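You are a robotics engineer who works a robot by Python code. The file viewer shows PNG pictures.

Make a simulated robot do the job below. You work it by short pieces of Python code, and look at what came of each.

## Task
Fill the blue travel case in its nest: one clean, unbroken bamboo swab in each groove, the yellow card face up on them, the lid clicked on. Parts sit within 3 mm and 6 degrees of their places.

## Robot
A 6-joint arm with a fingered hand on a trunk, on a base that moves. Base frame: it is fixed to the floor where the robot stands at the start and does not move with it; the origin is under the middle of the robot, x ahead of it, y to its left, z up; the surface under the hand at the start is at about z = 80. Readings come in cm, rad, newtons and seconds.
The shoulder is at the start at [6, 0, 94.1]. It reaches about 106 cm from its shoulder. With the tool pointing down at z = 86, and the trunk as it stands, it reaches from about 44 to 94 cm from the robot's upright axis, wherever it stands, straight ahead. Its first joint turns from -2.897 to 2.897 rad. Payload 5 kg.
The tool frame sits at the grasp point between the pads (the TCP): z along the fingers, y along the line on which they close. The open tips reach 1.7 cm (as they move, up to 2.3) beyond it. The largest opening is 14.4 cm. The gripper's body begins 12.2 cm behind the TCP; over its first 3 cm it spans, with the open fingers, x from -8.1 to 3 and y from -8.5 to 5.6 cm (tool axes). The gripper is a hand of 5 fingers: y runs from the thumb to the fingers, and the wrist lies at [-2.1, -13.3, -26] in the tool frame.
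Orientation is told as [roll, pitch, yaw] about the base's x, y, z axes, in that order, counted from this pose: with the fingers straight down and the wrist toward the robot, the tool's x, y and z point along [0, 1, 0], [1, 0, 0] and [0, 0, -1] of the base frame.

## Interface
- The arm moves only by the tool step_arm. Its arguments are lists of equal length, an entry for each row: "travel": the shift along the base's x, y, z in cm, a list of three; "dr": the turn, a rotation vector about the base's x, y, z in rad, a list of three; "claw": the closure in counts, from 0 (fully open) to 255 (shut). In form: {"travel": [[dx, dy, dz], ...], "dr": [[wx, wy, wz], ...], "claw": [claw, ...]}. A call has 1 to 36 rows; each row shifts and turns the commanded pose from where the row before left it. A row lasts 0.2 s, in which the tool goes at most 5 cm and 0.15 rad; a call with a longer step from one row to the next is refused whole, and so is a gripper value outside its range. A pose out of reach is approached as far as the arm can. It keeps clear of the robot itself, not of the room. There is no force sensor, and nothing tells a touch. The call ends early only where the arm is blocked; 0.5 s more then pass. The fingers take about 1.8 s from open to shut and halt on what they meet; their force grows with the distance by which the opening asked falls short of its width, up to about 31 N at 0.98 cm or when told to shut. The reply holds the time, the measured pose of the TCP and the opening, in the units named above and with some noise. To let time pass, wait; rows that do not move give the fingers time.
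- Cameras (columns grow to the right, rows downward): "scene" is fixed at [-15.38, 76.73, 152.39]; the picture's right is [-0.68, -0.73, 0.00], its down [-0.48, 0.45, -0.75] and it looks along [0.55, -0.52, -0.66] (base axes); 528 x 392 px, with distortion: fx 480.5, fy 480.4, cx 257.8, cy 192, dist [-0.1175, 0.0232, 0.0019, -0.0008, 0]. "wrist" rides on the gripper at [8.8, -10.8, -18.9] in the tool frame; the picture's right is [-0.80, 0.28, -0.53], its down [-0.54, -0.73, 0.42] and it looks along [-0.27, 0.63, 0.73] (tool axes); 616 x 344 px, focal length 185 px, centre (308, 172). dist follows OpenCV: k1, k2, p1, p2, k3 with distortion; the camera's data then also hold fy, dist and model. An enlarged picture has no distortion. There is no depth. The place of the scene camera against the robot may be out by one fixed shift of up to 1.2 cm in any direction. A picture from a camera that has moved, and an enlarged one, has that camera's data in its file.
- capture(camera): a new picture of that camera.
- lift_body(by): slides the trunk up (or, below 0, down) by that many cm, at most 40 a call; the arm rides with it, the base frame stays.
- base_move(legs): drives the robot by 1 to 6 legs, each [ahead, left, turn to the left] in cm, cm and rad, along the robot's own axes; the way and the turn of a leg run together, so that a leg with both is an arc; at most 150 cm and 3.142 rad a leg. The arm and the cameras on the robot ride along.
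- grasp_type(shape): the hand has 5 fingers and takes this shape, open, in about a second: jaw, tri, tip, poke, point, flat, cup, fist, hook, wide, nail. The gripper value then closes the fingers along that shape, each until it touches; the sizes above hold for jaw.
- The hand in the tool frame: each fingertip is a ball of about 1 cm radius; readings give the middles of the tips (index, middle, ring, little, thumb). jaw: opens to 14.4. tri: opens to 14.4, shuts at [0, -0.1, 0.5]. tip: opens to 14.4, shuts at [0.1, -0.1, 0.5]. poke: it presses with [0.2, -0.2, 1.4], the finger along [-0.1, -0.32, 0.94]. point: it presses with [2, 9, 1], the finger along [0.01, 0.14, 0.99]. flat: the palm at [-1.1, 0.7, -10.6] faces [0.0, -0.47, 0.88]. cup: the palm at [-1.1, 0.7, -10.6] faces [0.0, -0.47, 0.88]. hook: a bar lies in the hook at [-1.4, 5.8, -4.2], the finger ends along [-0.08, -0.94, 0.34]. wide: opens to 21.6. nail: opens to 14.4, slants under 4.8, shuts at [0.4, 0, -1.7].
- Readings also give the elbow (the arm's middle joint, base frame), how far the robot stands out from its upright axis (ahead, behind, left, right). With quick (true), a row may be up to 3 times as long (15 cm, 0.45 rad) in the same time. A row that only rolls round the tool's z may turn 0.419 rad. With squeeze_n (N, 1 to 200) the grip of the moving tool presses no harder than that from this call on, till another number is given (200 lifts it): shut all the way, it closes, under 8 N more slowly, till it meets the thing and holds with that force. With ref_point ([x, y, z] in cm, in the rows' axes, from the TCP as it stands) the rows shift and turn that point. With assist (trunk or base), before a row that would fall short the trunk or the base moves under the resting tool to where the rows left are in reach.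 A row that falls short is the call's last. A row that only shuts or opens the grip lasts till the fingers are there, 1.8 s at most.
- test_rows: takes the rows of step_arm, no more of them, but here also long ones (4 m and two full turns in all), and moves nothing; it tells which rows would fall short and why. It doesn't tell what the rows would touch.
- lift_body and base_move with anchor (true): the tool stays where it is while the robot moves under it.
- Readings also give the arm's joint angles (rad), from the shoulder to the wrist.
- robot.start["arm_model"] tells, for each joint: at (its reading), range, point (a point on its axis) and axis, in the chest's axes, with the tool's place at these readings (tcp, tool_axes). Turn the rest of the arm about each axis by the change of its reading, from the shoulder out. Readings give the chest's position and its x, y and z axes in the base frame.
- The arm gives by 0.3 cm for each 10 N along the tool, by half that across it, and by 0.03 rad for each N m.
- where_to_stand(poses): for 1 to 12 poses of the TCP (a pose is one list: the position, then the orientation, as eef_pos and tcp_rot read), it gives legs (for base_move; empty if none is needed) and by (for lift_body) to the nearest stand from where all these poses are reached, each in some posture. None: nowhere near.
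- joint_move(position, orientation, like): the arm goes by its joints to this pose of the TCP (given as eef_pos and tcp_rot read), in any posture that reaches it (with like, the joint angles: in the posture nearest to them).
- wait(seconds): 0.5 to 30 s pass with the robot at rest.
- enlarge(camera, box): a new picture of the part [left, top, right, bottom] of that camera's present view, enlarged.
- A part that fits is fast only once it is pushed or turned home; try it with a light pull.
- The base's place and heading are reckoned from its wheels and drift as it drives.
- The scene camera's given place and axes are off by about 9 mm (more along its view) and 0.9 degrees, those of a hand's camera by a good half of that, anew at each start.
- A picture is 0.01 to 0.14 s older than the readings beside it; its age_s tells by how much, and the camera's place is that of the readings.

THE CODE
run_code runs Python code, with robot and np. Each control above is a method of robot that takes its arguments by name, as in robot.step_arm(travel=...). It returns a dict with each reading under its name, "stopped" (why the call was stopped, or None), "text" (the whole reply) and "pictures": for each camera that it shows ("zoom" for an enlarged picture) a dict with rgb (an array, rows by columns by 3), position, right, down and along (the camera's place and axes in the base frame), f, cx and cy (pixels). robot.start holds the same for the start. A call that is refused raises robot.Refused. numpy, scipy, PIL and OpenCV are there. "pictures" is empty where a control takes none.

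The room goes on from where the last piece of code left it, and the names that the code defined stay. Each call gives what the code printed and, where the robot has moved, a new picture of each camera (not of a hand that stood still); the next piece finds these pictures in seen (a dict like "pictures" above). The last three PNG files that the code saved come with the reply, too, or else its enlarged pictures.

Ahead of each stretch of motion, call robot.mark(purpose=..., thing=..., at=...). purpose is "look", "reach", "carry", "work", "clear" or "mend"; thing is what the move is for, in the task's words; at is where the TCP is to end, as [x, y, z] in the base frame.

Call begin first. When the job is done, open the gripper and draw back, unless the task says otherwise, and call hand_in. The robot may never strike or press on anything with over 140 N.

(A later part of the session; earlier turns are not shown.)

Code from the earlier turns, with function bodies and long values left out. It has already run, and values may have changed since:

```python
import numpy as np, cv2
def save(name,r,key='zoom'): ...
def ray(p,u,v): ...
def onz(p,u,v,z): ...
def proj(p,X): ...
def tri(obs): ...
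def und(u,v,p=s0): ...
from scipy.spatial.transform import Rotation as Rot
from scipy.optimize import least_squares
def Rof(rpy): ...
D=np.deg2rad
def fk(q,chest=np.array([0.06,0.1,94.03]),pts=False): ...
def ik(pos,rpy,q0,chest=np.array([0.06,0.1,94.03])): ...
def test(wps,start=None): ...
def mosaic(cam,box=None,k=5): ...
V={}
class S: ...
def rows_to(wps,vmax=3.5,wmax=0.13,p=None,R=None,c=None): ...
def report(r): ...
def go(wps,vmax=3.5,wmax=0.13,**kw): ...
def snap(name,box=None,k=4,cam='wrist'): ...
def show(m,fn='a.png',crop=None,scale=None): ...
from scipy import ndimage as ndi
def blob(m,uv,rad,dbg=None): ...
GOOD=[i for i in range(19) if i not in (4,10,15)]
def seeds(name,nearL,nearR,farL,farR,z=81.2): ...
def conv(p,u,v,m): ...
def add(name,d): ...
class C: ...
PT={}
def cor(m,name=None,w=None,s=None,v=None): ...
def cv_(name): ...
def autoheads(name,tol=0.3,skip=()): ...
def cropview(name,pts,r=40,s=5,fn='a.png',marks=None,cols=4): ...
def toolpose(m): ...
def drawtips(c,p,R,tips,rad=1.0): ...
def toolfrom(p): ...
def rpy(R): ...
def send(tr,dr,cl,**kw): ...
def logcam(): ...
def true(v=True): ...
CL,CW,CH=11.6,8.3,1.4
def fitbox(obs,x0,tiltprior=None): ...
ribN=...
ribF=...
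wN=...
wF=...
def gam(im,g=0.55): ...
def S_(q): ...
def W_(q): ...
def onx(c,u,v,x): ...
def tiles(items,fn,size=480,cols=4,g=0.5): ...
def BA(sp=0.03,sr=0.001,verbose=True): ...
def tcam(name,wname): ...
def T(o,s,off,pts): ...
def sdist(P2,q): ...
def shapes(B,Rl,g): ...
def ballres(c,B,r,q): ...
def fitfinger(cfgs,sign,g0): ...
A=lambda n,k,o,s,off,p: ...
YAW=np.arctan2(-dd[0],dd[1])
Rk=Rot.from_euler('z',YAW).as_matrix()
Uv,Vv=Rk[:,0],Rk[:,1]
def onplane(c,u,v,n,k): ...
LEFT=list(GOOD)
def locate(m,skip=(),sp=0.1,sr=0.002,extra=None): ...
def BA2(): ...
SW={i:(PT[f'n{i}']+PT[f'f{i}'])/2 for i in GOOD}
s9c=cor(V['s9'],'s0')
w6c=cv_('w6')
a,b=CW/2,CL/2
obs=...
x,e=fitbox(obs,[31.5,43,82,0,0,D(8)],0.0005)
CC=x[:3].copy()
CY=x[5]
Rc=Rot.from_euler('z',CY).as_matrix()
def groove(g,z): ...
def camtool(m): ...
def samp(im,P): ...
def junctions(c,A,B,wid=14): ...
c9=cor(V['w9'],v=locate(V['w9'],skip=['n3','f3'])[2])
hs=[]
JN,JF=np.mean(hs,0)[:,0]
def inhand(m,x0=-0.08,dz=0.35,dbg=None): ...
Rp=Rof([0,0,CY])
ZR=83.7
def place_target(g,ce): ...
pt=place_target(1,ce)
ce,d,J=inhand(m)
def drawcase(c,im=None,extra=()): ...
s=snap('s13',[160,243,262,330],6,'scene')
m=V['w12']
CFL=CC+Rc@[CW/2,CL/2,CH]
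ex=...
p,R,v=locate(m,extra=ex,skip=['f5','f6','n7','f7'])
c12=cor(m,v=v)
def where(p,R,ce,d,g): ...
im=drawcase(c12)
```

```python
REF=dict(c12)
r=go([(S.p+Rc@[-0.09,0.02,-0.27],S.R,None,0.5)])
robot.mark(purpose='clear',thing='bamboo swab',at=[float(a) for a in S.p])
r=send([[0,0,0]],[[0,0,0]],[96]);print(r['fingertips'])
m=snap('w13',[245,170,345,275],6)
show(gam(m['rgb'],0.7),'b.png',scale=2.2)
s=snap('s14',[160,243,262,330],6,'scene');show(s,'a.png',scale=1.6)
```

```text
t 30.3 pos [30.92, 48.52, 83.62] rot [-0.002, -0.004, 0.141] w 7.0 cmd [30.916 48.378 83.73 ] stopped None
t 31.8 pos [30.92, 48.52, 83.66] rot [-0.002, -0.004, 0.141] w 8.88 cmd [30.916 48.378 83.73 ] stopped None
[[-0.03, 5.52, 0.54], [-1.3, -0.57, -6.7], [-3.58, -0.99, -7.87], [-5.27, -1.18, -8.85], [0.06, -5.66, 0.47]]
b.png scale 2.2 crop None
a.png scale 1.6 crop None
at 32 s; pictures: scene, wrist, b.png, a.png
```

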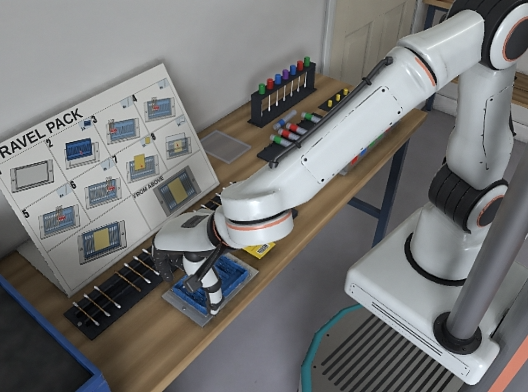

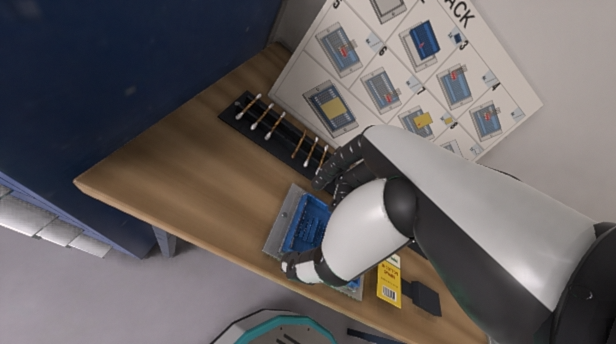

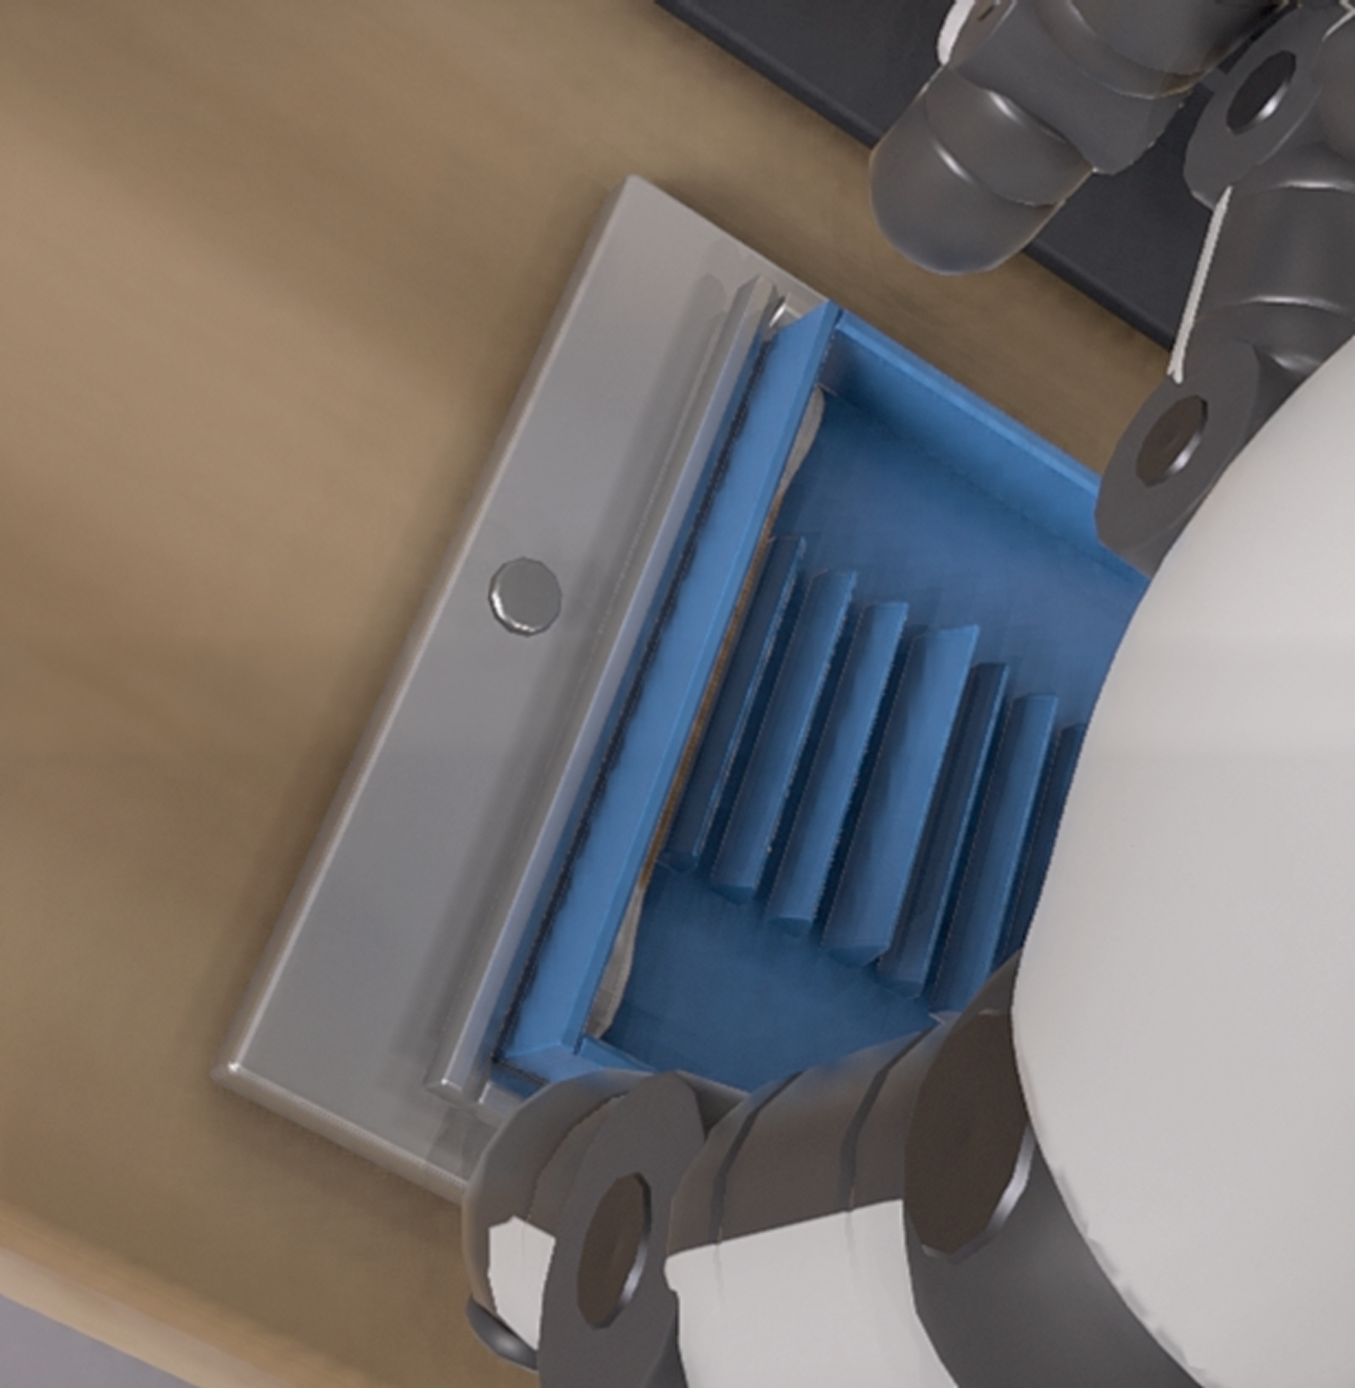

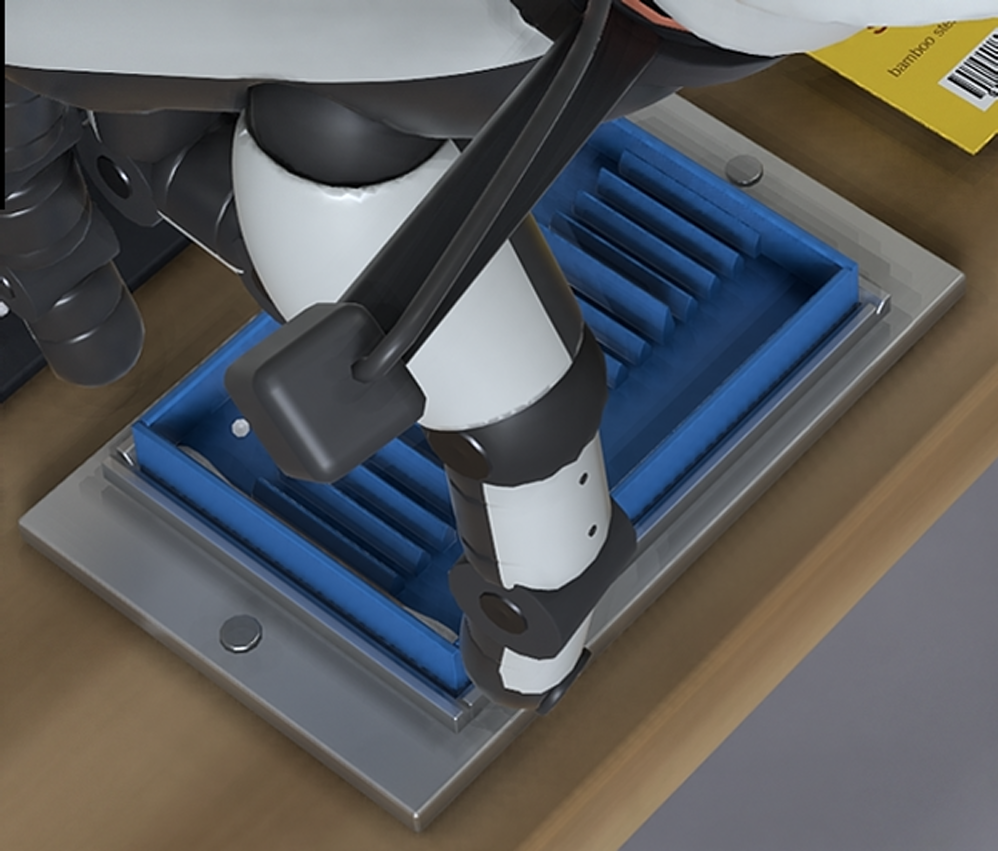

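```python
FEAT=[('ns',np.array([844.5,713])/1.8,80.70,26),('a',np.array([933,372])/1.8,80.62,26),('b',np.array([597,1103])/1.8,80.62,26),('cfl',np.array([1100,477])/1.8,82.08,12),('rim',np.array([780,1114])/1.8,81.08,13)]
FEAT=[(k,onz(REF,*q,z),r_) for k,q,z,r_ in FEAT]
def gray(im): 
    g=im.astype(np.float32);return g
def match(c,X,r_,search=22,ref=None):
    ref=REF if ref is None else ref
    uv=proj(c,X)[0];u0,v0=int(uv[0]),int(uv[1]);H,W=c['rgb'].shape[:2]
    if min(u0,v0)<r_+search or u0+r_+search>=W or v0+r_+search>=H: return None
    uu,vv=np.meshgrid(np.arange(-r_,r_+1)+u0+.5,np.arange(-r_,r_+1)+v0+.5)
    d=c['along']+c['right']*((uu-c['cx'])/c['f'])[...,None]+c['down']*((vv-c['cy'])/c['f'])[...,None]
    P=c['position']+d*((X[2]-c['position'][2])/d[...,2])[...,None]
    q=proj(ref,P.reshape(-1,3)).reshape(2*r_+1,2*r_+1,2);Tm=samp(ref['rgb'],q).astype(np.float32)
    I=c['rgb'][v0-r_-search:v0+r_+search+1,u0-r_-search:u0+r_+search+1].astype(np.float32)
    sc=cv2.matchTemplate(I,Tm,cv2.TM_CCOEFF_NORMED);j,i=np.unravel_index(sc.argmax(),sc.shape)
    if not(0<i<2*search and 0<j<2*search): return None
    sx=.5*(sc[j,i-1]-sc[j,i+1])/(sc[j,i-1]-2*sc[j,i]+sc[j,i+1]);sy=.5*(sc[j-1,i]-sc[j+1,i])/(sc[j-1,i]-2*sc[j,i]+sc[j+1,i])
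    return uv+[i+sx-search,j+sy-search],sc[j,i]
def solve(m,P,Qs,sig=0.8):
    P=np.array(P);Qs=np.array(Qs);p,R=toolfrom(m)
    def tp(v):
        dR=Rot.from_rotvec(v[3:]).as_matrix();return m['position']+v[:3]+dR@(p-m['position']),dR@R
    def f(v):
        p2,R2=tp(v)
        return np.r_[(proj(cor(m,v=v),P)-Qs).ravel()/sig,v[:3]/0.07,v[3:]/0.0015,(p2-m['tcp'])/0.06,Rot.from_matrix(R2@Rof(m['rpy']).T).as_rotvec()/0.002]
    s=least_squares(f,np.zeros(6),loss='soft_l1');p2,R2=tp(s.x);e=(s.fun[:-12]*sig).reshape(-1,2)
    return p2,R2,s.x,e
def loccase(m):
    c=cor(m);P=[];Qs=[];K=[]
    for k,X,r_ in FEAT:
        q=match(c,X,r_)
        if q is not None and q[1]>0.72: P.append(X);Qs.append(q[0]);K.append(f'{k}:{q[1]:.2f}')
    p,R,v,e=solve(m,P,Qs);print('  loccase',K,'rms',np.sqrt((e**2).mean()).round(2),'tcp',p,'-cmd',p-m['cmd'][0]);assert len(K)>=2
    return p,R,v
def locrack(m,must=None):
    c=cor(m);P=[];Qs=[];K=[]
    for i in LEFT:
        for e in 'nf':
            k=f'{e}{i}';X=PT[k];Xt=camtool_pt(m,X)
            if Xt[0]<-1.0: continue          # behind the hand
            dep=(X-c['position'])@c['along'];uv=proj(c,X)[0];rad=1.35*c['f']/dep;q=blob(c,uv,rad)
            if q is not None and np.hypot(q[0]-uv[0],q[1]-uv[1])<0.25*rad: P.append(X);Qs.append(q[:2]);K.append(k)
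    p,R,v,e=solve(m,P,Qs,0.6);print('  locrack',K,'rms',np.sqrt((e**2).mean()).round(2),'tcp',p,'-cmd',p-m['cmd'][0]);assert len(K)>=2
    return p,R,v
def camtool_pt(m,X):
    p,R=toolfrom(m);return R.T@(X-p)
for nm in('w12','w13'):
    p,R,v=loccase(V[nm]);where(p,R,ce,d,1)
LEFT=[3];p,R,v=locrack(V['w9']);print(R.T@(SW[3]-p));LEFT=[i for i in GOOD if i!=3]
def arc(p1,R1,ztop=85.0,up=(0.8,0.9),down=(0.7,0.35),vmax=4.0,claw=None):
    """one flowing move: up out of the place, over, and down into the next"""
    p0=S.p.copy();dxy=np.r_[(p1-p0)[:2],0];L=np.linalg.norm(dxy);n=max(3,int(np.ceil(1.5*L/vmax)))
    za=p0[2]+sum(up);zb=p1[2]+sum(down);P=[p0+[0,0,z] for z in np.cumsum(up)];ss=[0]*len(up)
    for k in range(1,n+1):
        t=k/n;s=t*t*(3-2*t);zl=za+(zb-za)*t;bump=max(0,ztop-(za+zb)/2)*np.sin(np.pi*t)**0.6 if k<n else 0
        P.append(np.r_[(p0+dxy*s)[:2],zl+bump]);ss.append(s)
    for z in np.cumsum(down): P.append(np.r_[p1[:2],zb-z]);ss.append(1)
    rv=Rot.from_matrix(R1@S.R.T).as_rotvec()
    tr=np.diff(np.array([p0]+P),axis=0).tolist();dr=[(rv*a).tolist() for a in np.diff([0]+ss)]
    return tr,dr,[S.claw if claw is None else claw]*len(tr)
tr,dr,cl=arc(SW[2]+[0,0,.7],S.R,up=(0.6,),down=(0.8,0.6,0.3));print(S.p+np.cumsum(tr,0))
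```

```text
loccase ['ns:0.98', 'a:1.00', 'b:0.99', 'cfl:0.99', 'rim:0.98'] rms 0.2 tcp [31.116 48.362 83.934] -cmd [ 0.108 -0.009 -0.066]
  swab vs groove 1: along 0.054 across -0.089 z 83.38 yaw 0.24
  loccase ['ns:0.96', 'a:0.99', 'b:0.98', 'cfl:0.96', 'rim:0.93'] rms 0.26 tcp [30.974 48.45  83.704] -cmd [ 0.058  0.071 -0.026]
  swab vs groove 1: along -0.074 across 0.017 z 83.15 yaw 0.28
  locrack ['n3', 'f3'] rms 0.3 tcp [41.671 57.21  82.441] -cmd [-0.053 -0.003  0.052]
[-0.093 -0.055  0.68 ]
[[30.916 48.378 84.33 ]
 [31.685 49.201 84.799]
 [33.607 51.257 84.965]
 [36.105 53.93  85.   ]
 [38.603 56.603 84.91 ]
 [40.525 58.659 84.688]
 [41.294 59.481 84.164]
 [41.294 59.481 83.364]
 [41.294 59.481 82.764]
 [41.294 59.481 82.464]]
at 32 s; pictures: none, as the robot has not moved
```

```python
GR=np.array([-0.04,-0.1,0.70]);Rr=Rof([0,0,YAW]);S.bias_pick=np.array([-0.03,0.0,0.05]);S.bias_place=np.array([0.08,0.02,-0.04])
WB=[245,160,347.6,262]
def pick(i):
    tp=SW[i]-Rr@GR
    robot.mark(purpose='reach',thing='bamboo swab',at=[round(float(a),2) for a in tp])
    send(*arc(tp-S.bias_pick,Rr,up=(0.6,),down=(0.8,0.6,0.3),claw=96))
    for it in range(3):
        m=snap(f'p{i}',WB,6);p,R,v=locrack(m);e=R.T@(SW[i]-p)-GR;print('  swab off the pinch line',e)
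        if it==0: S.bias_pick=0.5*S.bias_pick+0.5*(p-S.p)
        if abs(e[0])<0.13 and abs(e[1])<0.3 and abs(e[2])<0.17: break
        go([(S.p+R@e,S.R,None)])
    else: raise RuntimeError('not aligned')
    S.x0=(GR+e)[0]-0.02
    r=send([[0,0,0]],[[0,0,0]],[255],squeeze_n=3);print('  tips',r['fingertips'][0],r['fingertips'][4])
    assert 6.6<r['width']<7.7,'no swab in the pinch'
    LEFT.remove(i)
def carry(g):
    tp=place_target(g,np.array([S.x0,-0.25,0.55]))+[0,0,0.05]
    robot.mark(purpose='carry',thing='bamboo swab',at=[round(float(a),2) for a in tp])
    r=send(*arc(tp-S.bias_place,Rp,down=(0.5,0.25)))
    assert 6.6<r['width']<7.7,'swab lost'
    return align(g,True)
def align(g,first=False):
    for it in range(3):
        m=snap(f'g{g}',WB,6);ce,d,J=inhand(m,x0=S.x0,dz=0.25);p,R,v=loccase(m);X,dd=where(p,R,ce,d,g)
        if it==0 and first: S.bias_place=0.5*S.bias_place+0.5*(p-S.p)
        e=np.array([-0.03,{1:-0.07,16:0.07}.get(g,0),0])-[X[0],X[1],0]
        if abs(e[0])<0.095 and abs(e[1])<(0.09 if g in(1,16) else 0.14) and p[2]<83.9: return m,v
        e[2]=min(0,ZR-p[2])*0.7 if p[2]>83.75 else 0
        go([(S.p+Rc@e*0.85,S.R,None)])
    raise RuntimeError('not aligned')
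def release(g):
    robot.mark(purpose='clear',thing='bamboo swab',at=[round(float(a),2) for a in S.p])
    r=send([[0,0,0]],[[0,0,0]],[96])
    m=snap(f'r{g}',WB,6);return m
pick(2);m,v=carry(2);show(drawcase(cor(m,v=v)),'a.png',scale=2)
```

```text
t 34.2 pos [41.25, 59.59, 82.36] rot [-0.002, -0.004, 0.141] w 8.89 cmd [41.417 59.535 82.414] stopped None
  locrack ['f0', 'f1', 'f2'] rms 0.09 tcp [41.391 59.581 82.439] -cmd [-0.027  0.046  0.025]
  swab off the pinch line [-0.044 -0.012 -0.025]
t 35.7 pos [41.28, 59.54, 82.39] rot [-0.002, -0.004, 0.141] w 6.82 cmd [41.417 59.535 82.414] stopped None
  tips [-0.02, 4.15, -0.03] [0.01, -4.86, 0.44]
t 39.0 pos [30.99, 47.88, 83.68] rot [-0.002, 0.0, 0.145] w 6.78 cmd [31.014 47.722 83.79 ] stopped None
  in hand [-0.017 -0.393  0.395] dir [ 0.014  0.991 -0.132] res [ 0.5 -0.9 -0.   1.3  0.6  1.7  2.4 -1.2 -0.6] tips [ 0.02  4.26 -0.21] [ 0.01 -4.86  0.44]
  loccase ['ns:0.98', 'a:0.99', 'b:0.99', 'cfl:0.99', 'rim:0.96'] rms 0.13 tcp [31.156 47.873 83.634] -cmd [ 0.142  0.151 -0.156]
  swab vs groove 2: along -0.112 across 0.208 z 83.24 yaw 0.80
t 39.5 pos [31.16, 47.73, 83.72] rot [-0.002, 0.0, 0.145] w 6.78 cmd [31.108 47.557 83.79 ] stopped None
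  in hand [-0.017 -0.387  0.402] dir [ 0.012  0.991 -0.132] res [ 0.5 -0.9 -0.   1.3  0.7  1.7  2.2 -1.1 -0.6] tips [ 0.02  4.26 -0.21] [ 0.01 -4.86  0.44]
  loccase ['ns:0.96', 'a:0.99', 'b:0.98', 'cfl:0.98', 'rim:0.96'] rms 0.14 tcp [31.246 47.702 83.701] -cmd [ 0.138  0.145 -0.089]
  swab vs groove 2: along -0.041 across 0.026 z 83.30 yaw 0.65
a.png scale 2 crop None
at 40 s; pictures: scene, wrist, a.png
```

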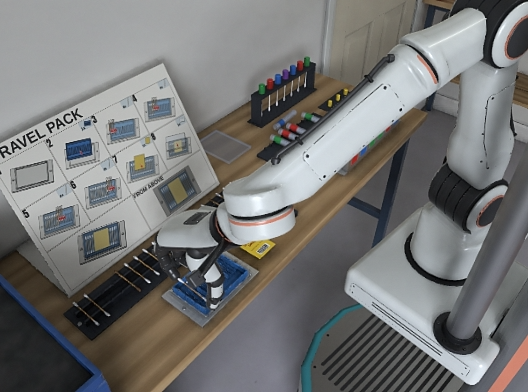

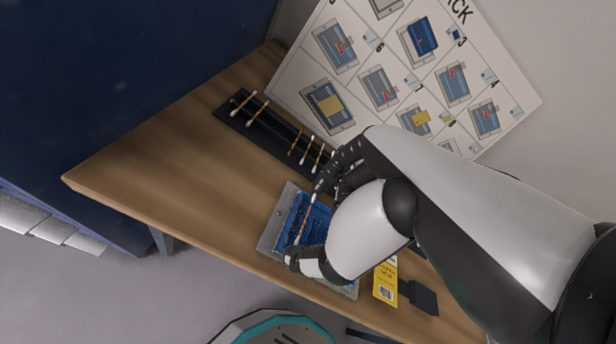

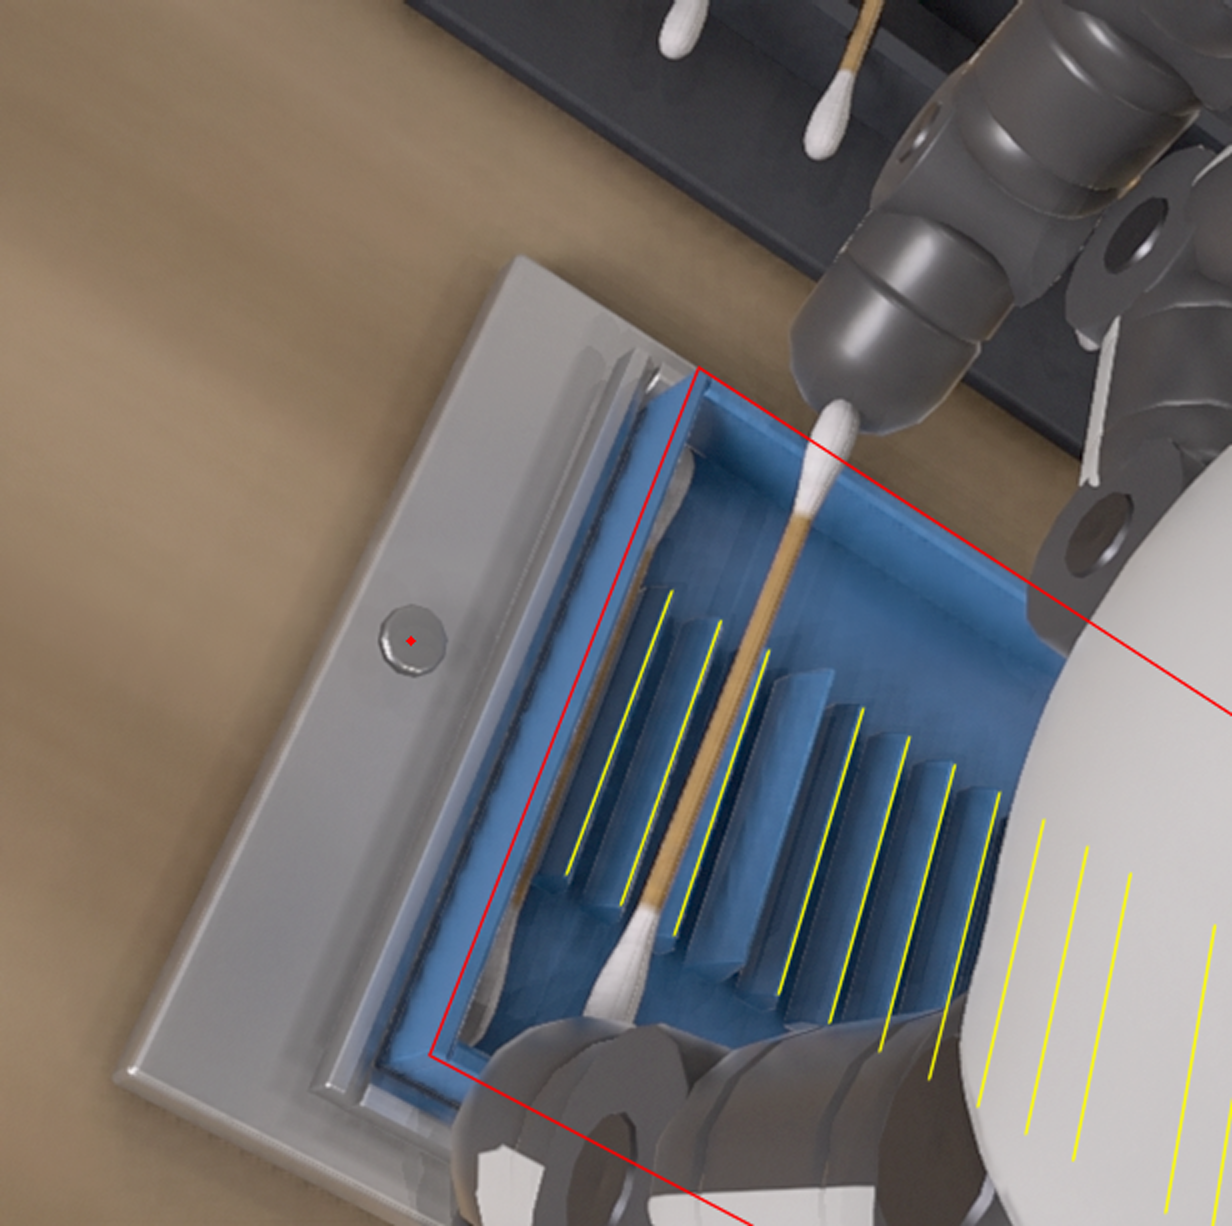

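```python
cc_=cor(m,v=v)
for q in[(650,553),(516,905)]: print(Rc.T@(onz(cc_,q[0]/2,q[1]/2,81.15)-groove(1,0)))
print(Rc.T@(onz(cc_,688/2,450/2,81.15)-groove(1,0)))
print('inner wall',Rc.T@(onz(cc_,800/2,452/2,82.1)-CC),Rc.T@(onz(cc_,1000/2,578/2,82.1)-CC))
show(gam(m['rgb'],0.6),'a.png',crop=[180,160,460,560],scale=4)
```

```text
[ 2.239 -0.085 81.15 ]
[-2.14  -0.096 81.15 ]
[ 3.714 -0.067 81.15 ]
inner wall [3.93  4.202 1.393] [3.977 1.09  1.393]
a.png scale 4 crop [180, 160, 460, 560]
at 40 s; pictures: a.png
```

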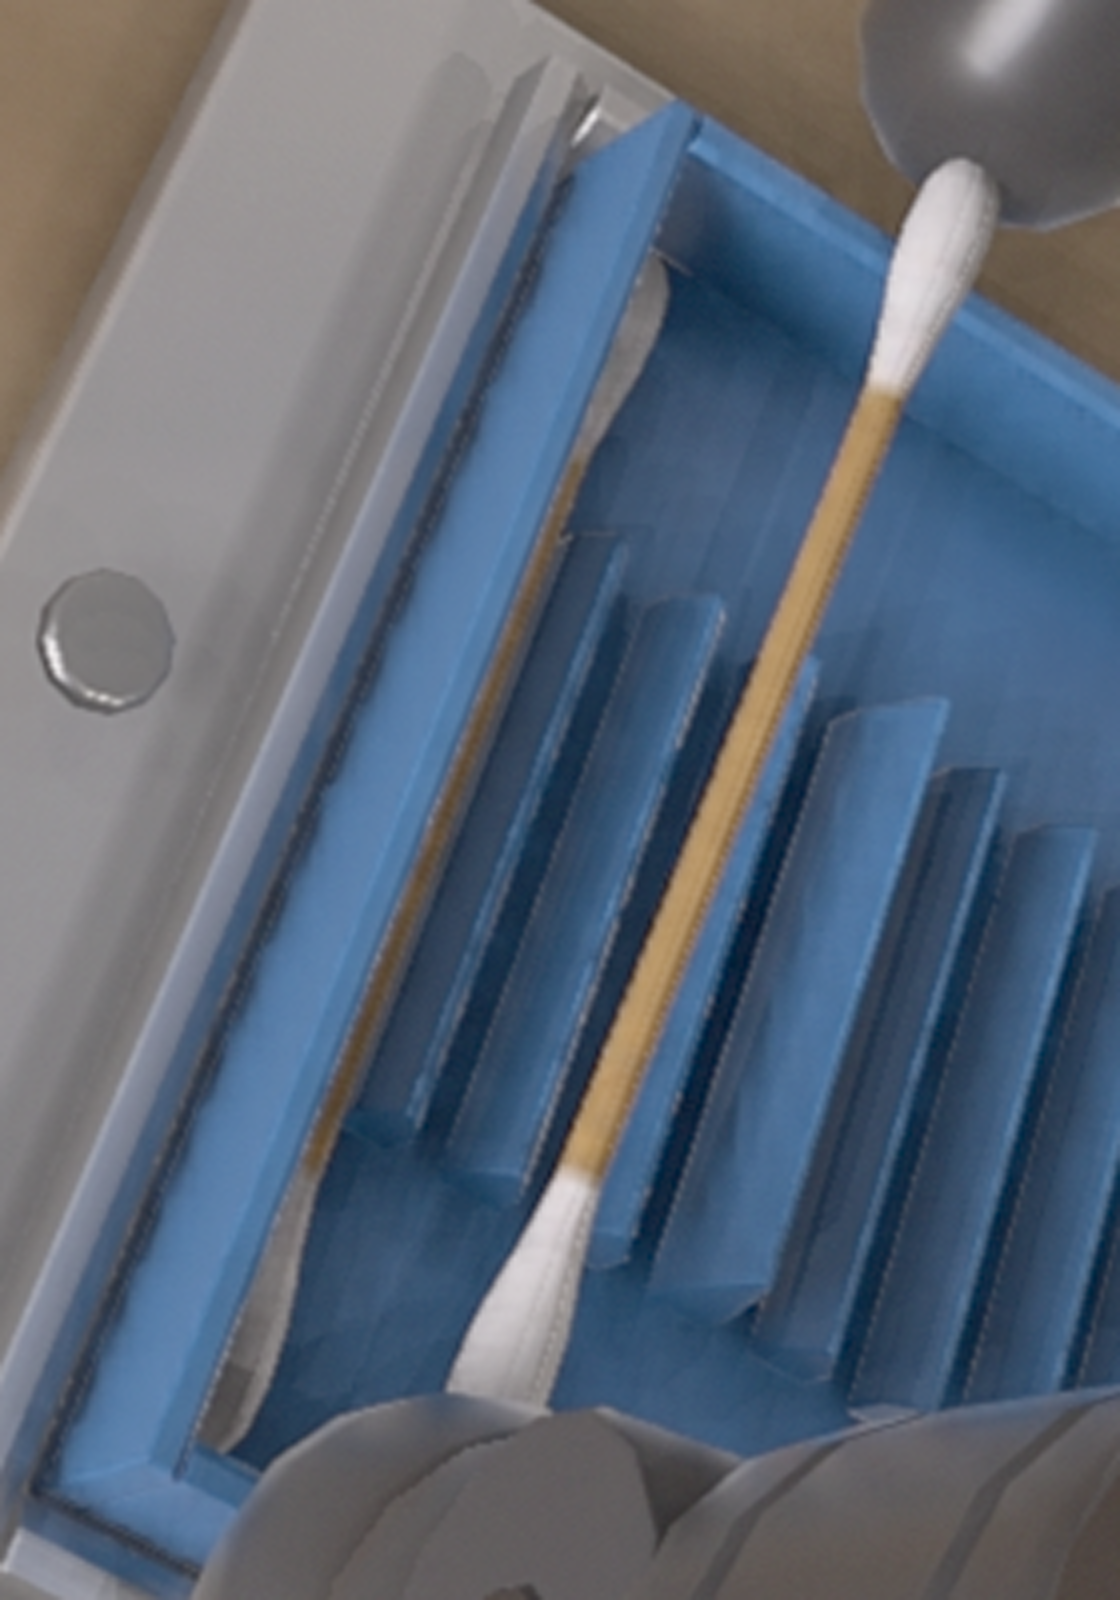

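```python
def landed(m,g):
    p,R,v=loccase(m);c=cor(m,v=v);X=groove(g,81.15)
    J=junctions(c,X+JN*Rc[:,0],X+JF*Rc[:,0],wid=8);E=np.array([Rc.T@(onz(c,*j,81.15)-X) for j in J]);print(f'  landed {g}: along',(E[:,0]-[JN,JF]).round(2),'across',E[:,1].round(2));return E
m=release(2);landed(m,2);show(gam(m['rgb'],0.7),'a.png',scale=2)
```

```text
t 41.0 pos [31.15, 47.73, 83.72] rot [-0.002, 0.0, 0.145] w 8.96 cmd [31.108 47.557 83.79 ] stopped None
  loccase ['ns:0.96', 'a:0.99', 'b:0.98', 'cfl:0.98', 'rim:0.94'] rms 0.14 tcp [31.238 47.701 83.697] -cmd [ 0.13   0.143 -0.093]
  landed 2: along [-0.04 -0.07] across [-0.07 -0.03]
a.png scale 2 crop None
at 41 s; pictures: scene, wrist, a.png
```

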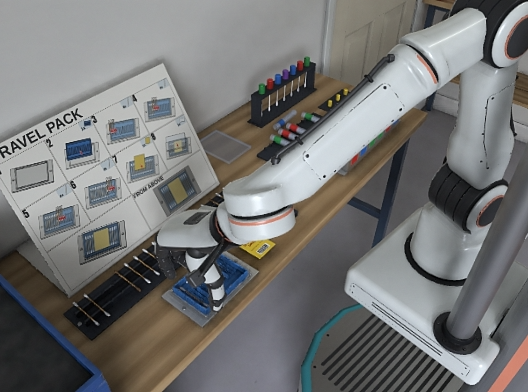

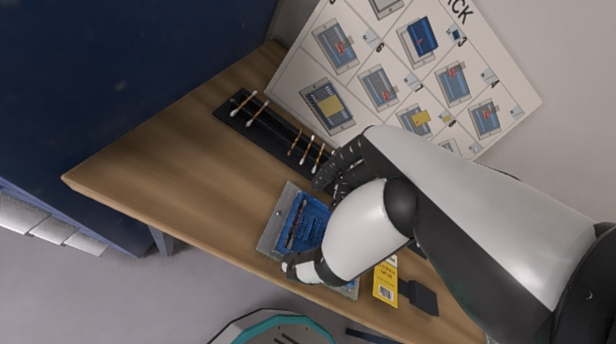

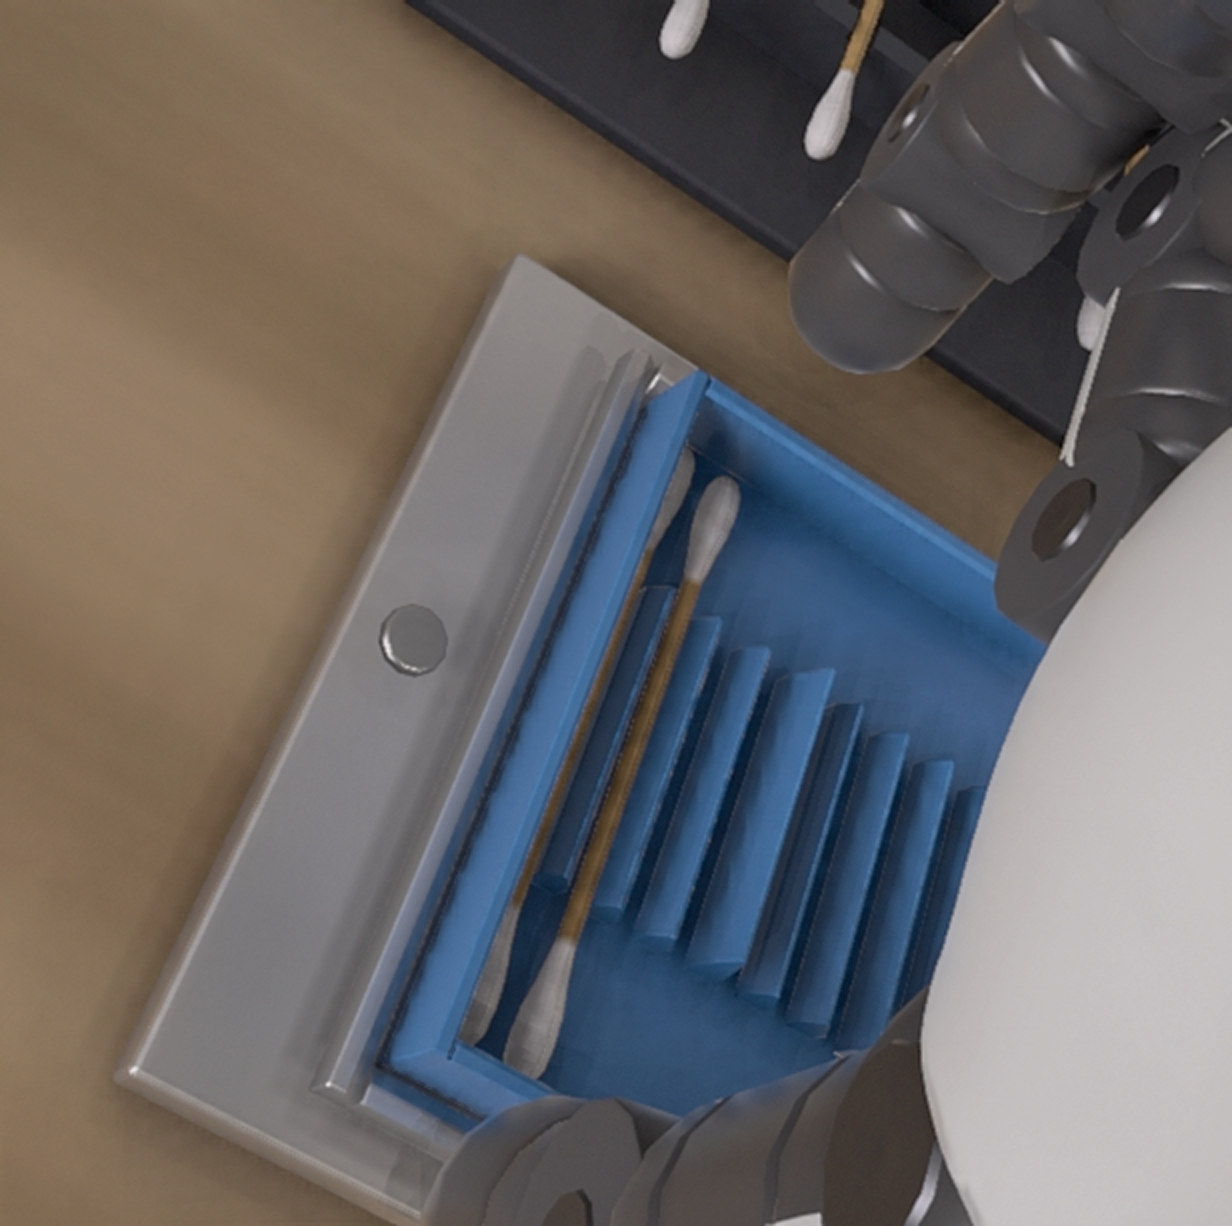

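```python
robot.mark(purpose='reach',thing='bamboo swab',at=[round(float(a),2) for a in SW[1]-Rr@GR])
go([(S.p+[0.6,0.8,1.7],S.R,None,0.9)])
r=robot.grasp_type(shape='tip');S.last=r;S.claw=0;print(r['width'],r['fingertips'])
tp=SW[1]-Rr@GR
r=send(*arc(tp-S.bias_pick+[0,0,0.0],Rr,ztop=85.2,up=(),down=(0.8,0.6,0.3),claw=96,vmax=3.2));print(r['fingertips'])
m=snap('p1',WB,6);p,R,v=locrack(m);e=R.T@(SW[1]-p)-GR;print(e)
show(drawtips(cor(m,v=v),p,R,m['tips'][[0,4]],1.05),'a.png',scale=2)
```

```text
t 42.2 pos [31.56, 48.36, 85.62] rot [-0.002, 0.0, 0.143] w 8.96 cmd [31.708 48.357 85.49 ] stopped None
13.7 [[0.01, 8.07, 0.42], [-1.33, -0.53, -6.78], [-3.52, -0.91, -7.78], [-5.26, -1.12, -8.77], [-0.1, -8.18, 0.35]]
t 45.8 pos [40.89, 61.9, 82.2] rot [-0.002, 0.0, 0.145] w 9.06 cmd [41.082 61.879 82.424] stopped None
[[-0.01, 5.54, 0.62], [-1.33, -0.53, -6.78], [-3.49, -1.04, -7.9], [-5.22, -1.16, -8.84], [0.04, -5.59, 0.38]]
  locrack ['f0', 'f1'] rms 0.1 tcp [41.008 61.937 82.339] -cmd [-0.074  0.058 -0.085]
[-0.039  0.04  -0.123]
a.png scale 2 crop None
at 46 s; pictures: scene, wrist, a.png
```

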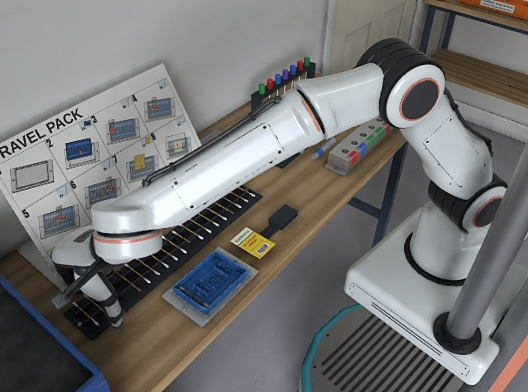

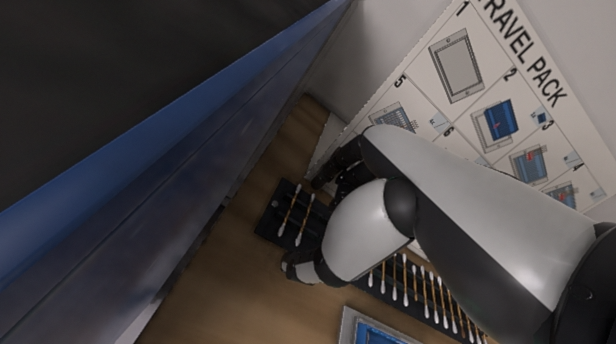

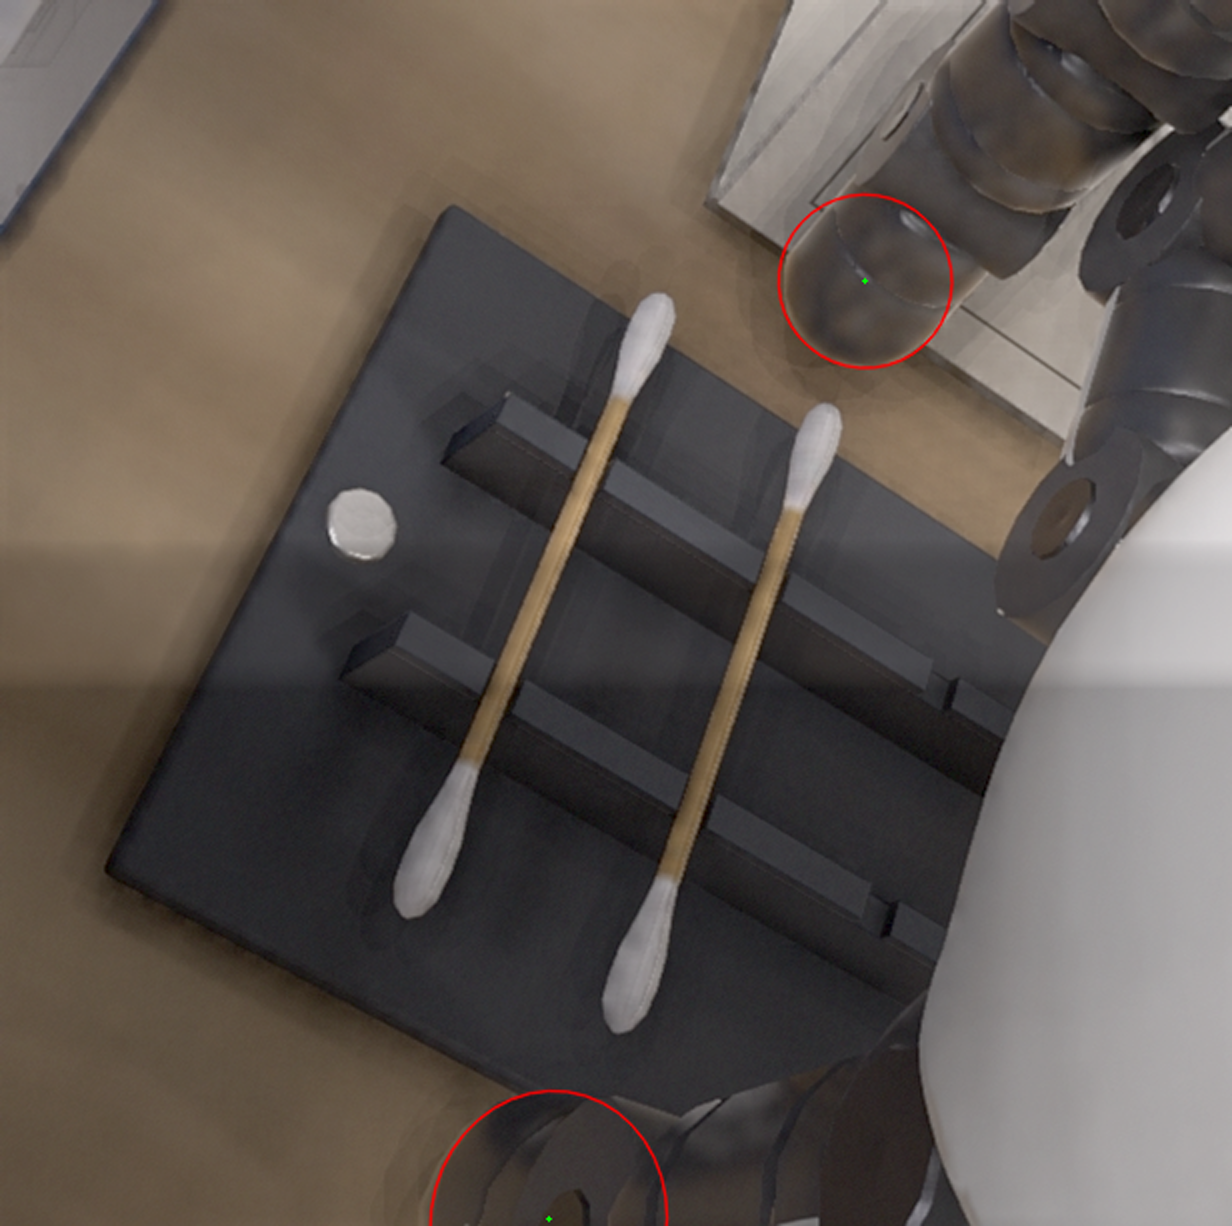

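```python
def blob(m,uv,rad,dbg=None):
    im=m['rgb'];u,v=uv;r=int(rad)
    x0,y0=int(u)-r,int(v)-r
    if x0<0 or y0<0 or x0+2*r>=im.shape[1] or y0+2*r>=im.shape[0]: return None
    c=im[y0:y0+2*r+1,x0:x0+2*r+1].astype(np.float32)
    b=cv2.GaussianBlur(c[...,2],(0,0),0.6);top=np.percentile(b,98.5)
    if top<55: return None
    lab,n=ndi.label(b>0.5*top);best=None
    for i in range(1,n+1):
        ys,xs=np.nonzero(lab==i)
        if len(ys)<0.02*rad*rad*4 or ys.min()==0 or xs.min()==0 or ys.max()==2*r or xs.max()==2*r: continue
        d=np.hypot(xs.mean()-r,ys.mean()-r)
        if best is None or d<best[0]: best=(d,xs.mean()+x0+.5,ys.mean()+y0+.5,len(ys))
    return None if best is None else best[1:]
p,R,v=locrack(m);e=R.T@(SW[1]-p)-GR
def close(i,e):
    S.x0=(GR+e)[0]+0.02;S.z0=(GR+e)[2]
    r=send([[0,0,0]],[[0,0,0]],[255],squeeze_n=3)
    assert 6.6<r['width']<7.7,'no swab in the pinch'
    LEFT.remove(i);m=snap(f'c{i}',[262,180,364.6,237],6) if False else snap(f'c{i}',WB,6)
    S.ce,_,_=inhand(m,x0=S.x0,dz=S.z0-0.5);return m
def carry(g):
    tp=place_target(g,S.ce+[0,-0.05,0])+[0,0,0.05]
    robot.mark(purpose='carry',thing='bamboo swab',at=[round(float(a),2) for a in tp])
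    r=send(*arc(tp-S.bias_place,Rp,down=(0.5,0.25)))
    assert 6.6<r['width']<7.7,'swab lost'
    return align(g,True)
def align(g,first=False):
    for it in range(3):
        m=snap(f'g{g}',WB,6);ce,d,J=inhand(m,x0=S.x0,dz=S.z0-0.5);p,R,v=loccase(m);X,dd=where(p,R,ce,d,g)
        if it==0 and first: S.bias_place=0.5*S.bias_place+0.5*(p-S.p)
        e=np.array([0.0,{1:-0.07,16:0.07}.get(g,0),0])-[X[0],X[1],0]
        if abs(e[0])<0.11 and abs(e[1])<(0.09 if g in(1,16) else 0.15) and p[2]<83.95: return m,v
        e[2]=min(0,ZR-p[2])*0.7 if p[2]>83.75 else 0
        go([(S.p+Rc@e*0.9,S.R,None)])
    raise RuntimeError('not aligned')
S.bias_pick=np.array([-0.05,0.05,0.0])
Wtop=cor(seen['wrist'])
m=close(1,e);m,v=carry(3);show(drawcase(cor(m,v=v)),'a.png',scale=2)
```

```text
locrack ['n0', 'f0', 'n1', 'f1'] rms 0.15 tcp [40.985 61.944 82.365] -cmd [-0.097  0.065 -0.059]
t 47.1 pos [40.89, 61.91, 82.25] rot [-0.002, 0.0, 0.145] w 7.05 cmd [41.082 61.879 82.424] stopped None
  in hand [-0.094 -0.096  0.561] dir [-0.004  1.     0.003] res [ 0.  -0.1 -0.2 -0.  -0.1  0.  -0.7 -0.7 -0.5] tips [0.04 4.68 0.55] [-0.05 -4.72  0.44]
t 49.7 pos [30.89, 46.99, 83.99] rot [-0.002, -0.002, 0.145] w 6.97 cmd [30.982 46.939 83.848] stopped None
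  in hand [-0.098 -0.083  0.611] dir [-0.008  1.     0.003] res [ 0.   0.1 -0.2 -0.2  0.  -0.  -0.9 -0.3 -0.9] tips [0.04 4.68 0.55] [-0.01 -4.59  0.5 ]
  loccase ['ns:0.96', 'a:0.99', 'cfl:0.97', 'rim:0.94'] rms 0.61 tcp [31.002 47.006 83.897] -cmd [0.02  0.068 0.05 ]
  swab vs groove 3: along -0.079 across -0.009 z 83.29 yaw -0.47
a.png scale 2 crop None
at 50 s; pictures: scene, wrist, a.png
```

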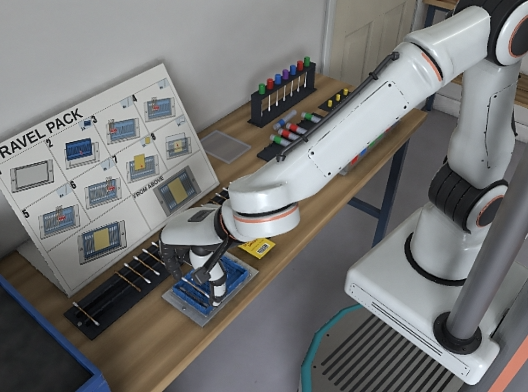

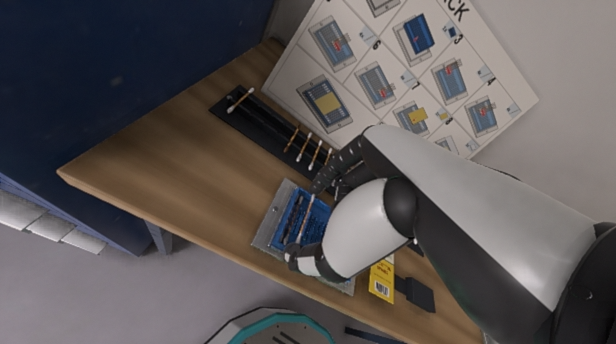

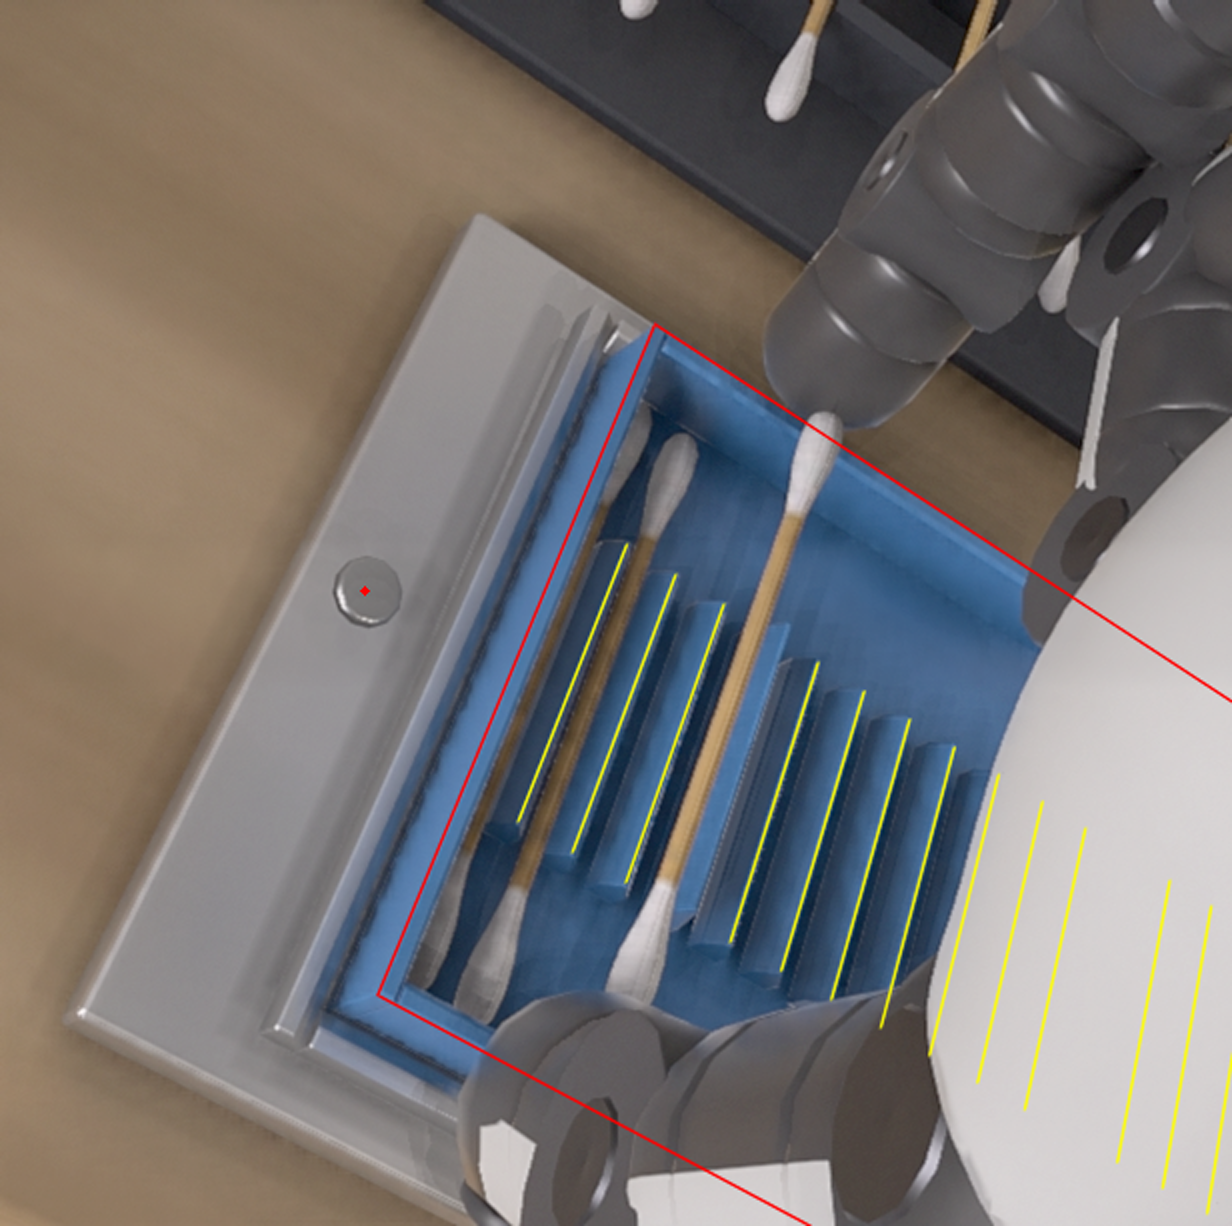

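```python
m=release(3);landed(m,3);show(gam(m['rgb'],0.7),'a.png',scale=1.6)
# cabinet's top edge: a line along the rack's depth, seen in two wrist views
def plane(c,a,b):
    o,d1=ray(c,*a);_,d2=ray(c,*b);n=np.cross(d1,d2);return n/np.linalg.norm(n),o
n1,o1=plane(Wtop,(0,212),(333,0));n2,o2=plane(cv_('w6'),(890,0),(1309,207))
for u in(35,45):
    X=np.linalg.solve(np.array([n1,n2,Uv]),[n1@o1,n2@o2,u]);print(Rk.T@X)
print('camera at swab 0',Rk.T@(SW[0]-Rr@GR+Rr@[8.8,-10.8,-18.9]))
```

```text
t 51.2 pos [30.9, 47.0, 84.02] rot [-0.002, 0.0, 0.145] w 9.41 cmd [30.982 46.939 83.848] stopped None
  loccase ['ns:0.94', 'a:0.99', 'cfl:0.96', 'rim:0.95'] rms 0.53 tcp [31.002 47.019 83.926] -cmd [0.02  0.081 0.078]
  landed 3: along [-0.03 -0.03] across [-0.03 -0.04]
a.png scale 1.6 crop None
[35.    67.05  96.999]
[45.    67.059 96.876]
camera at swab 0 [ 38.592  66.674 101.36 ]
at 51 s; pictures: scene, wrist, a.png
```

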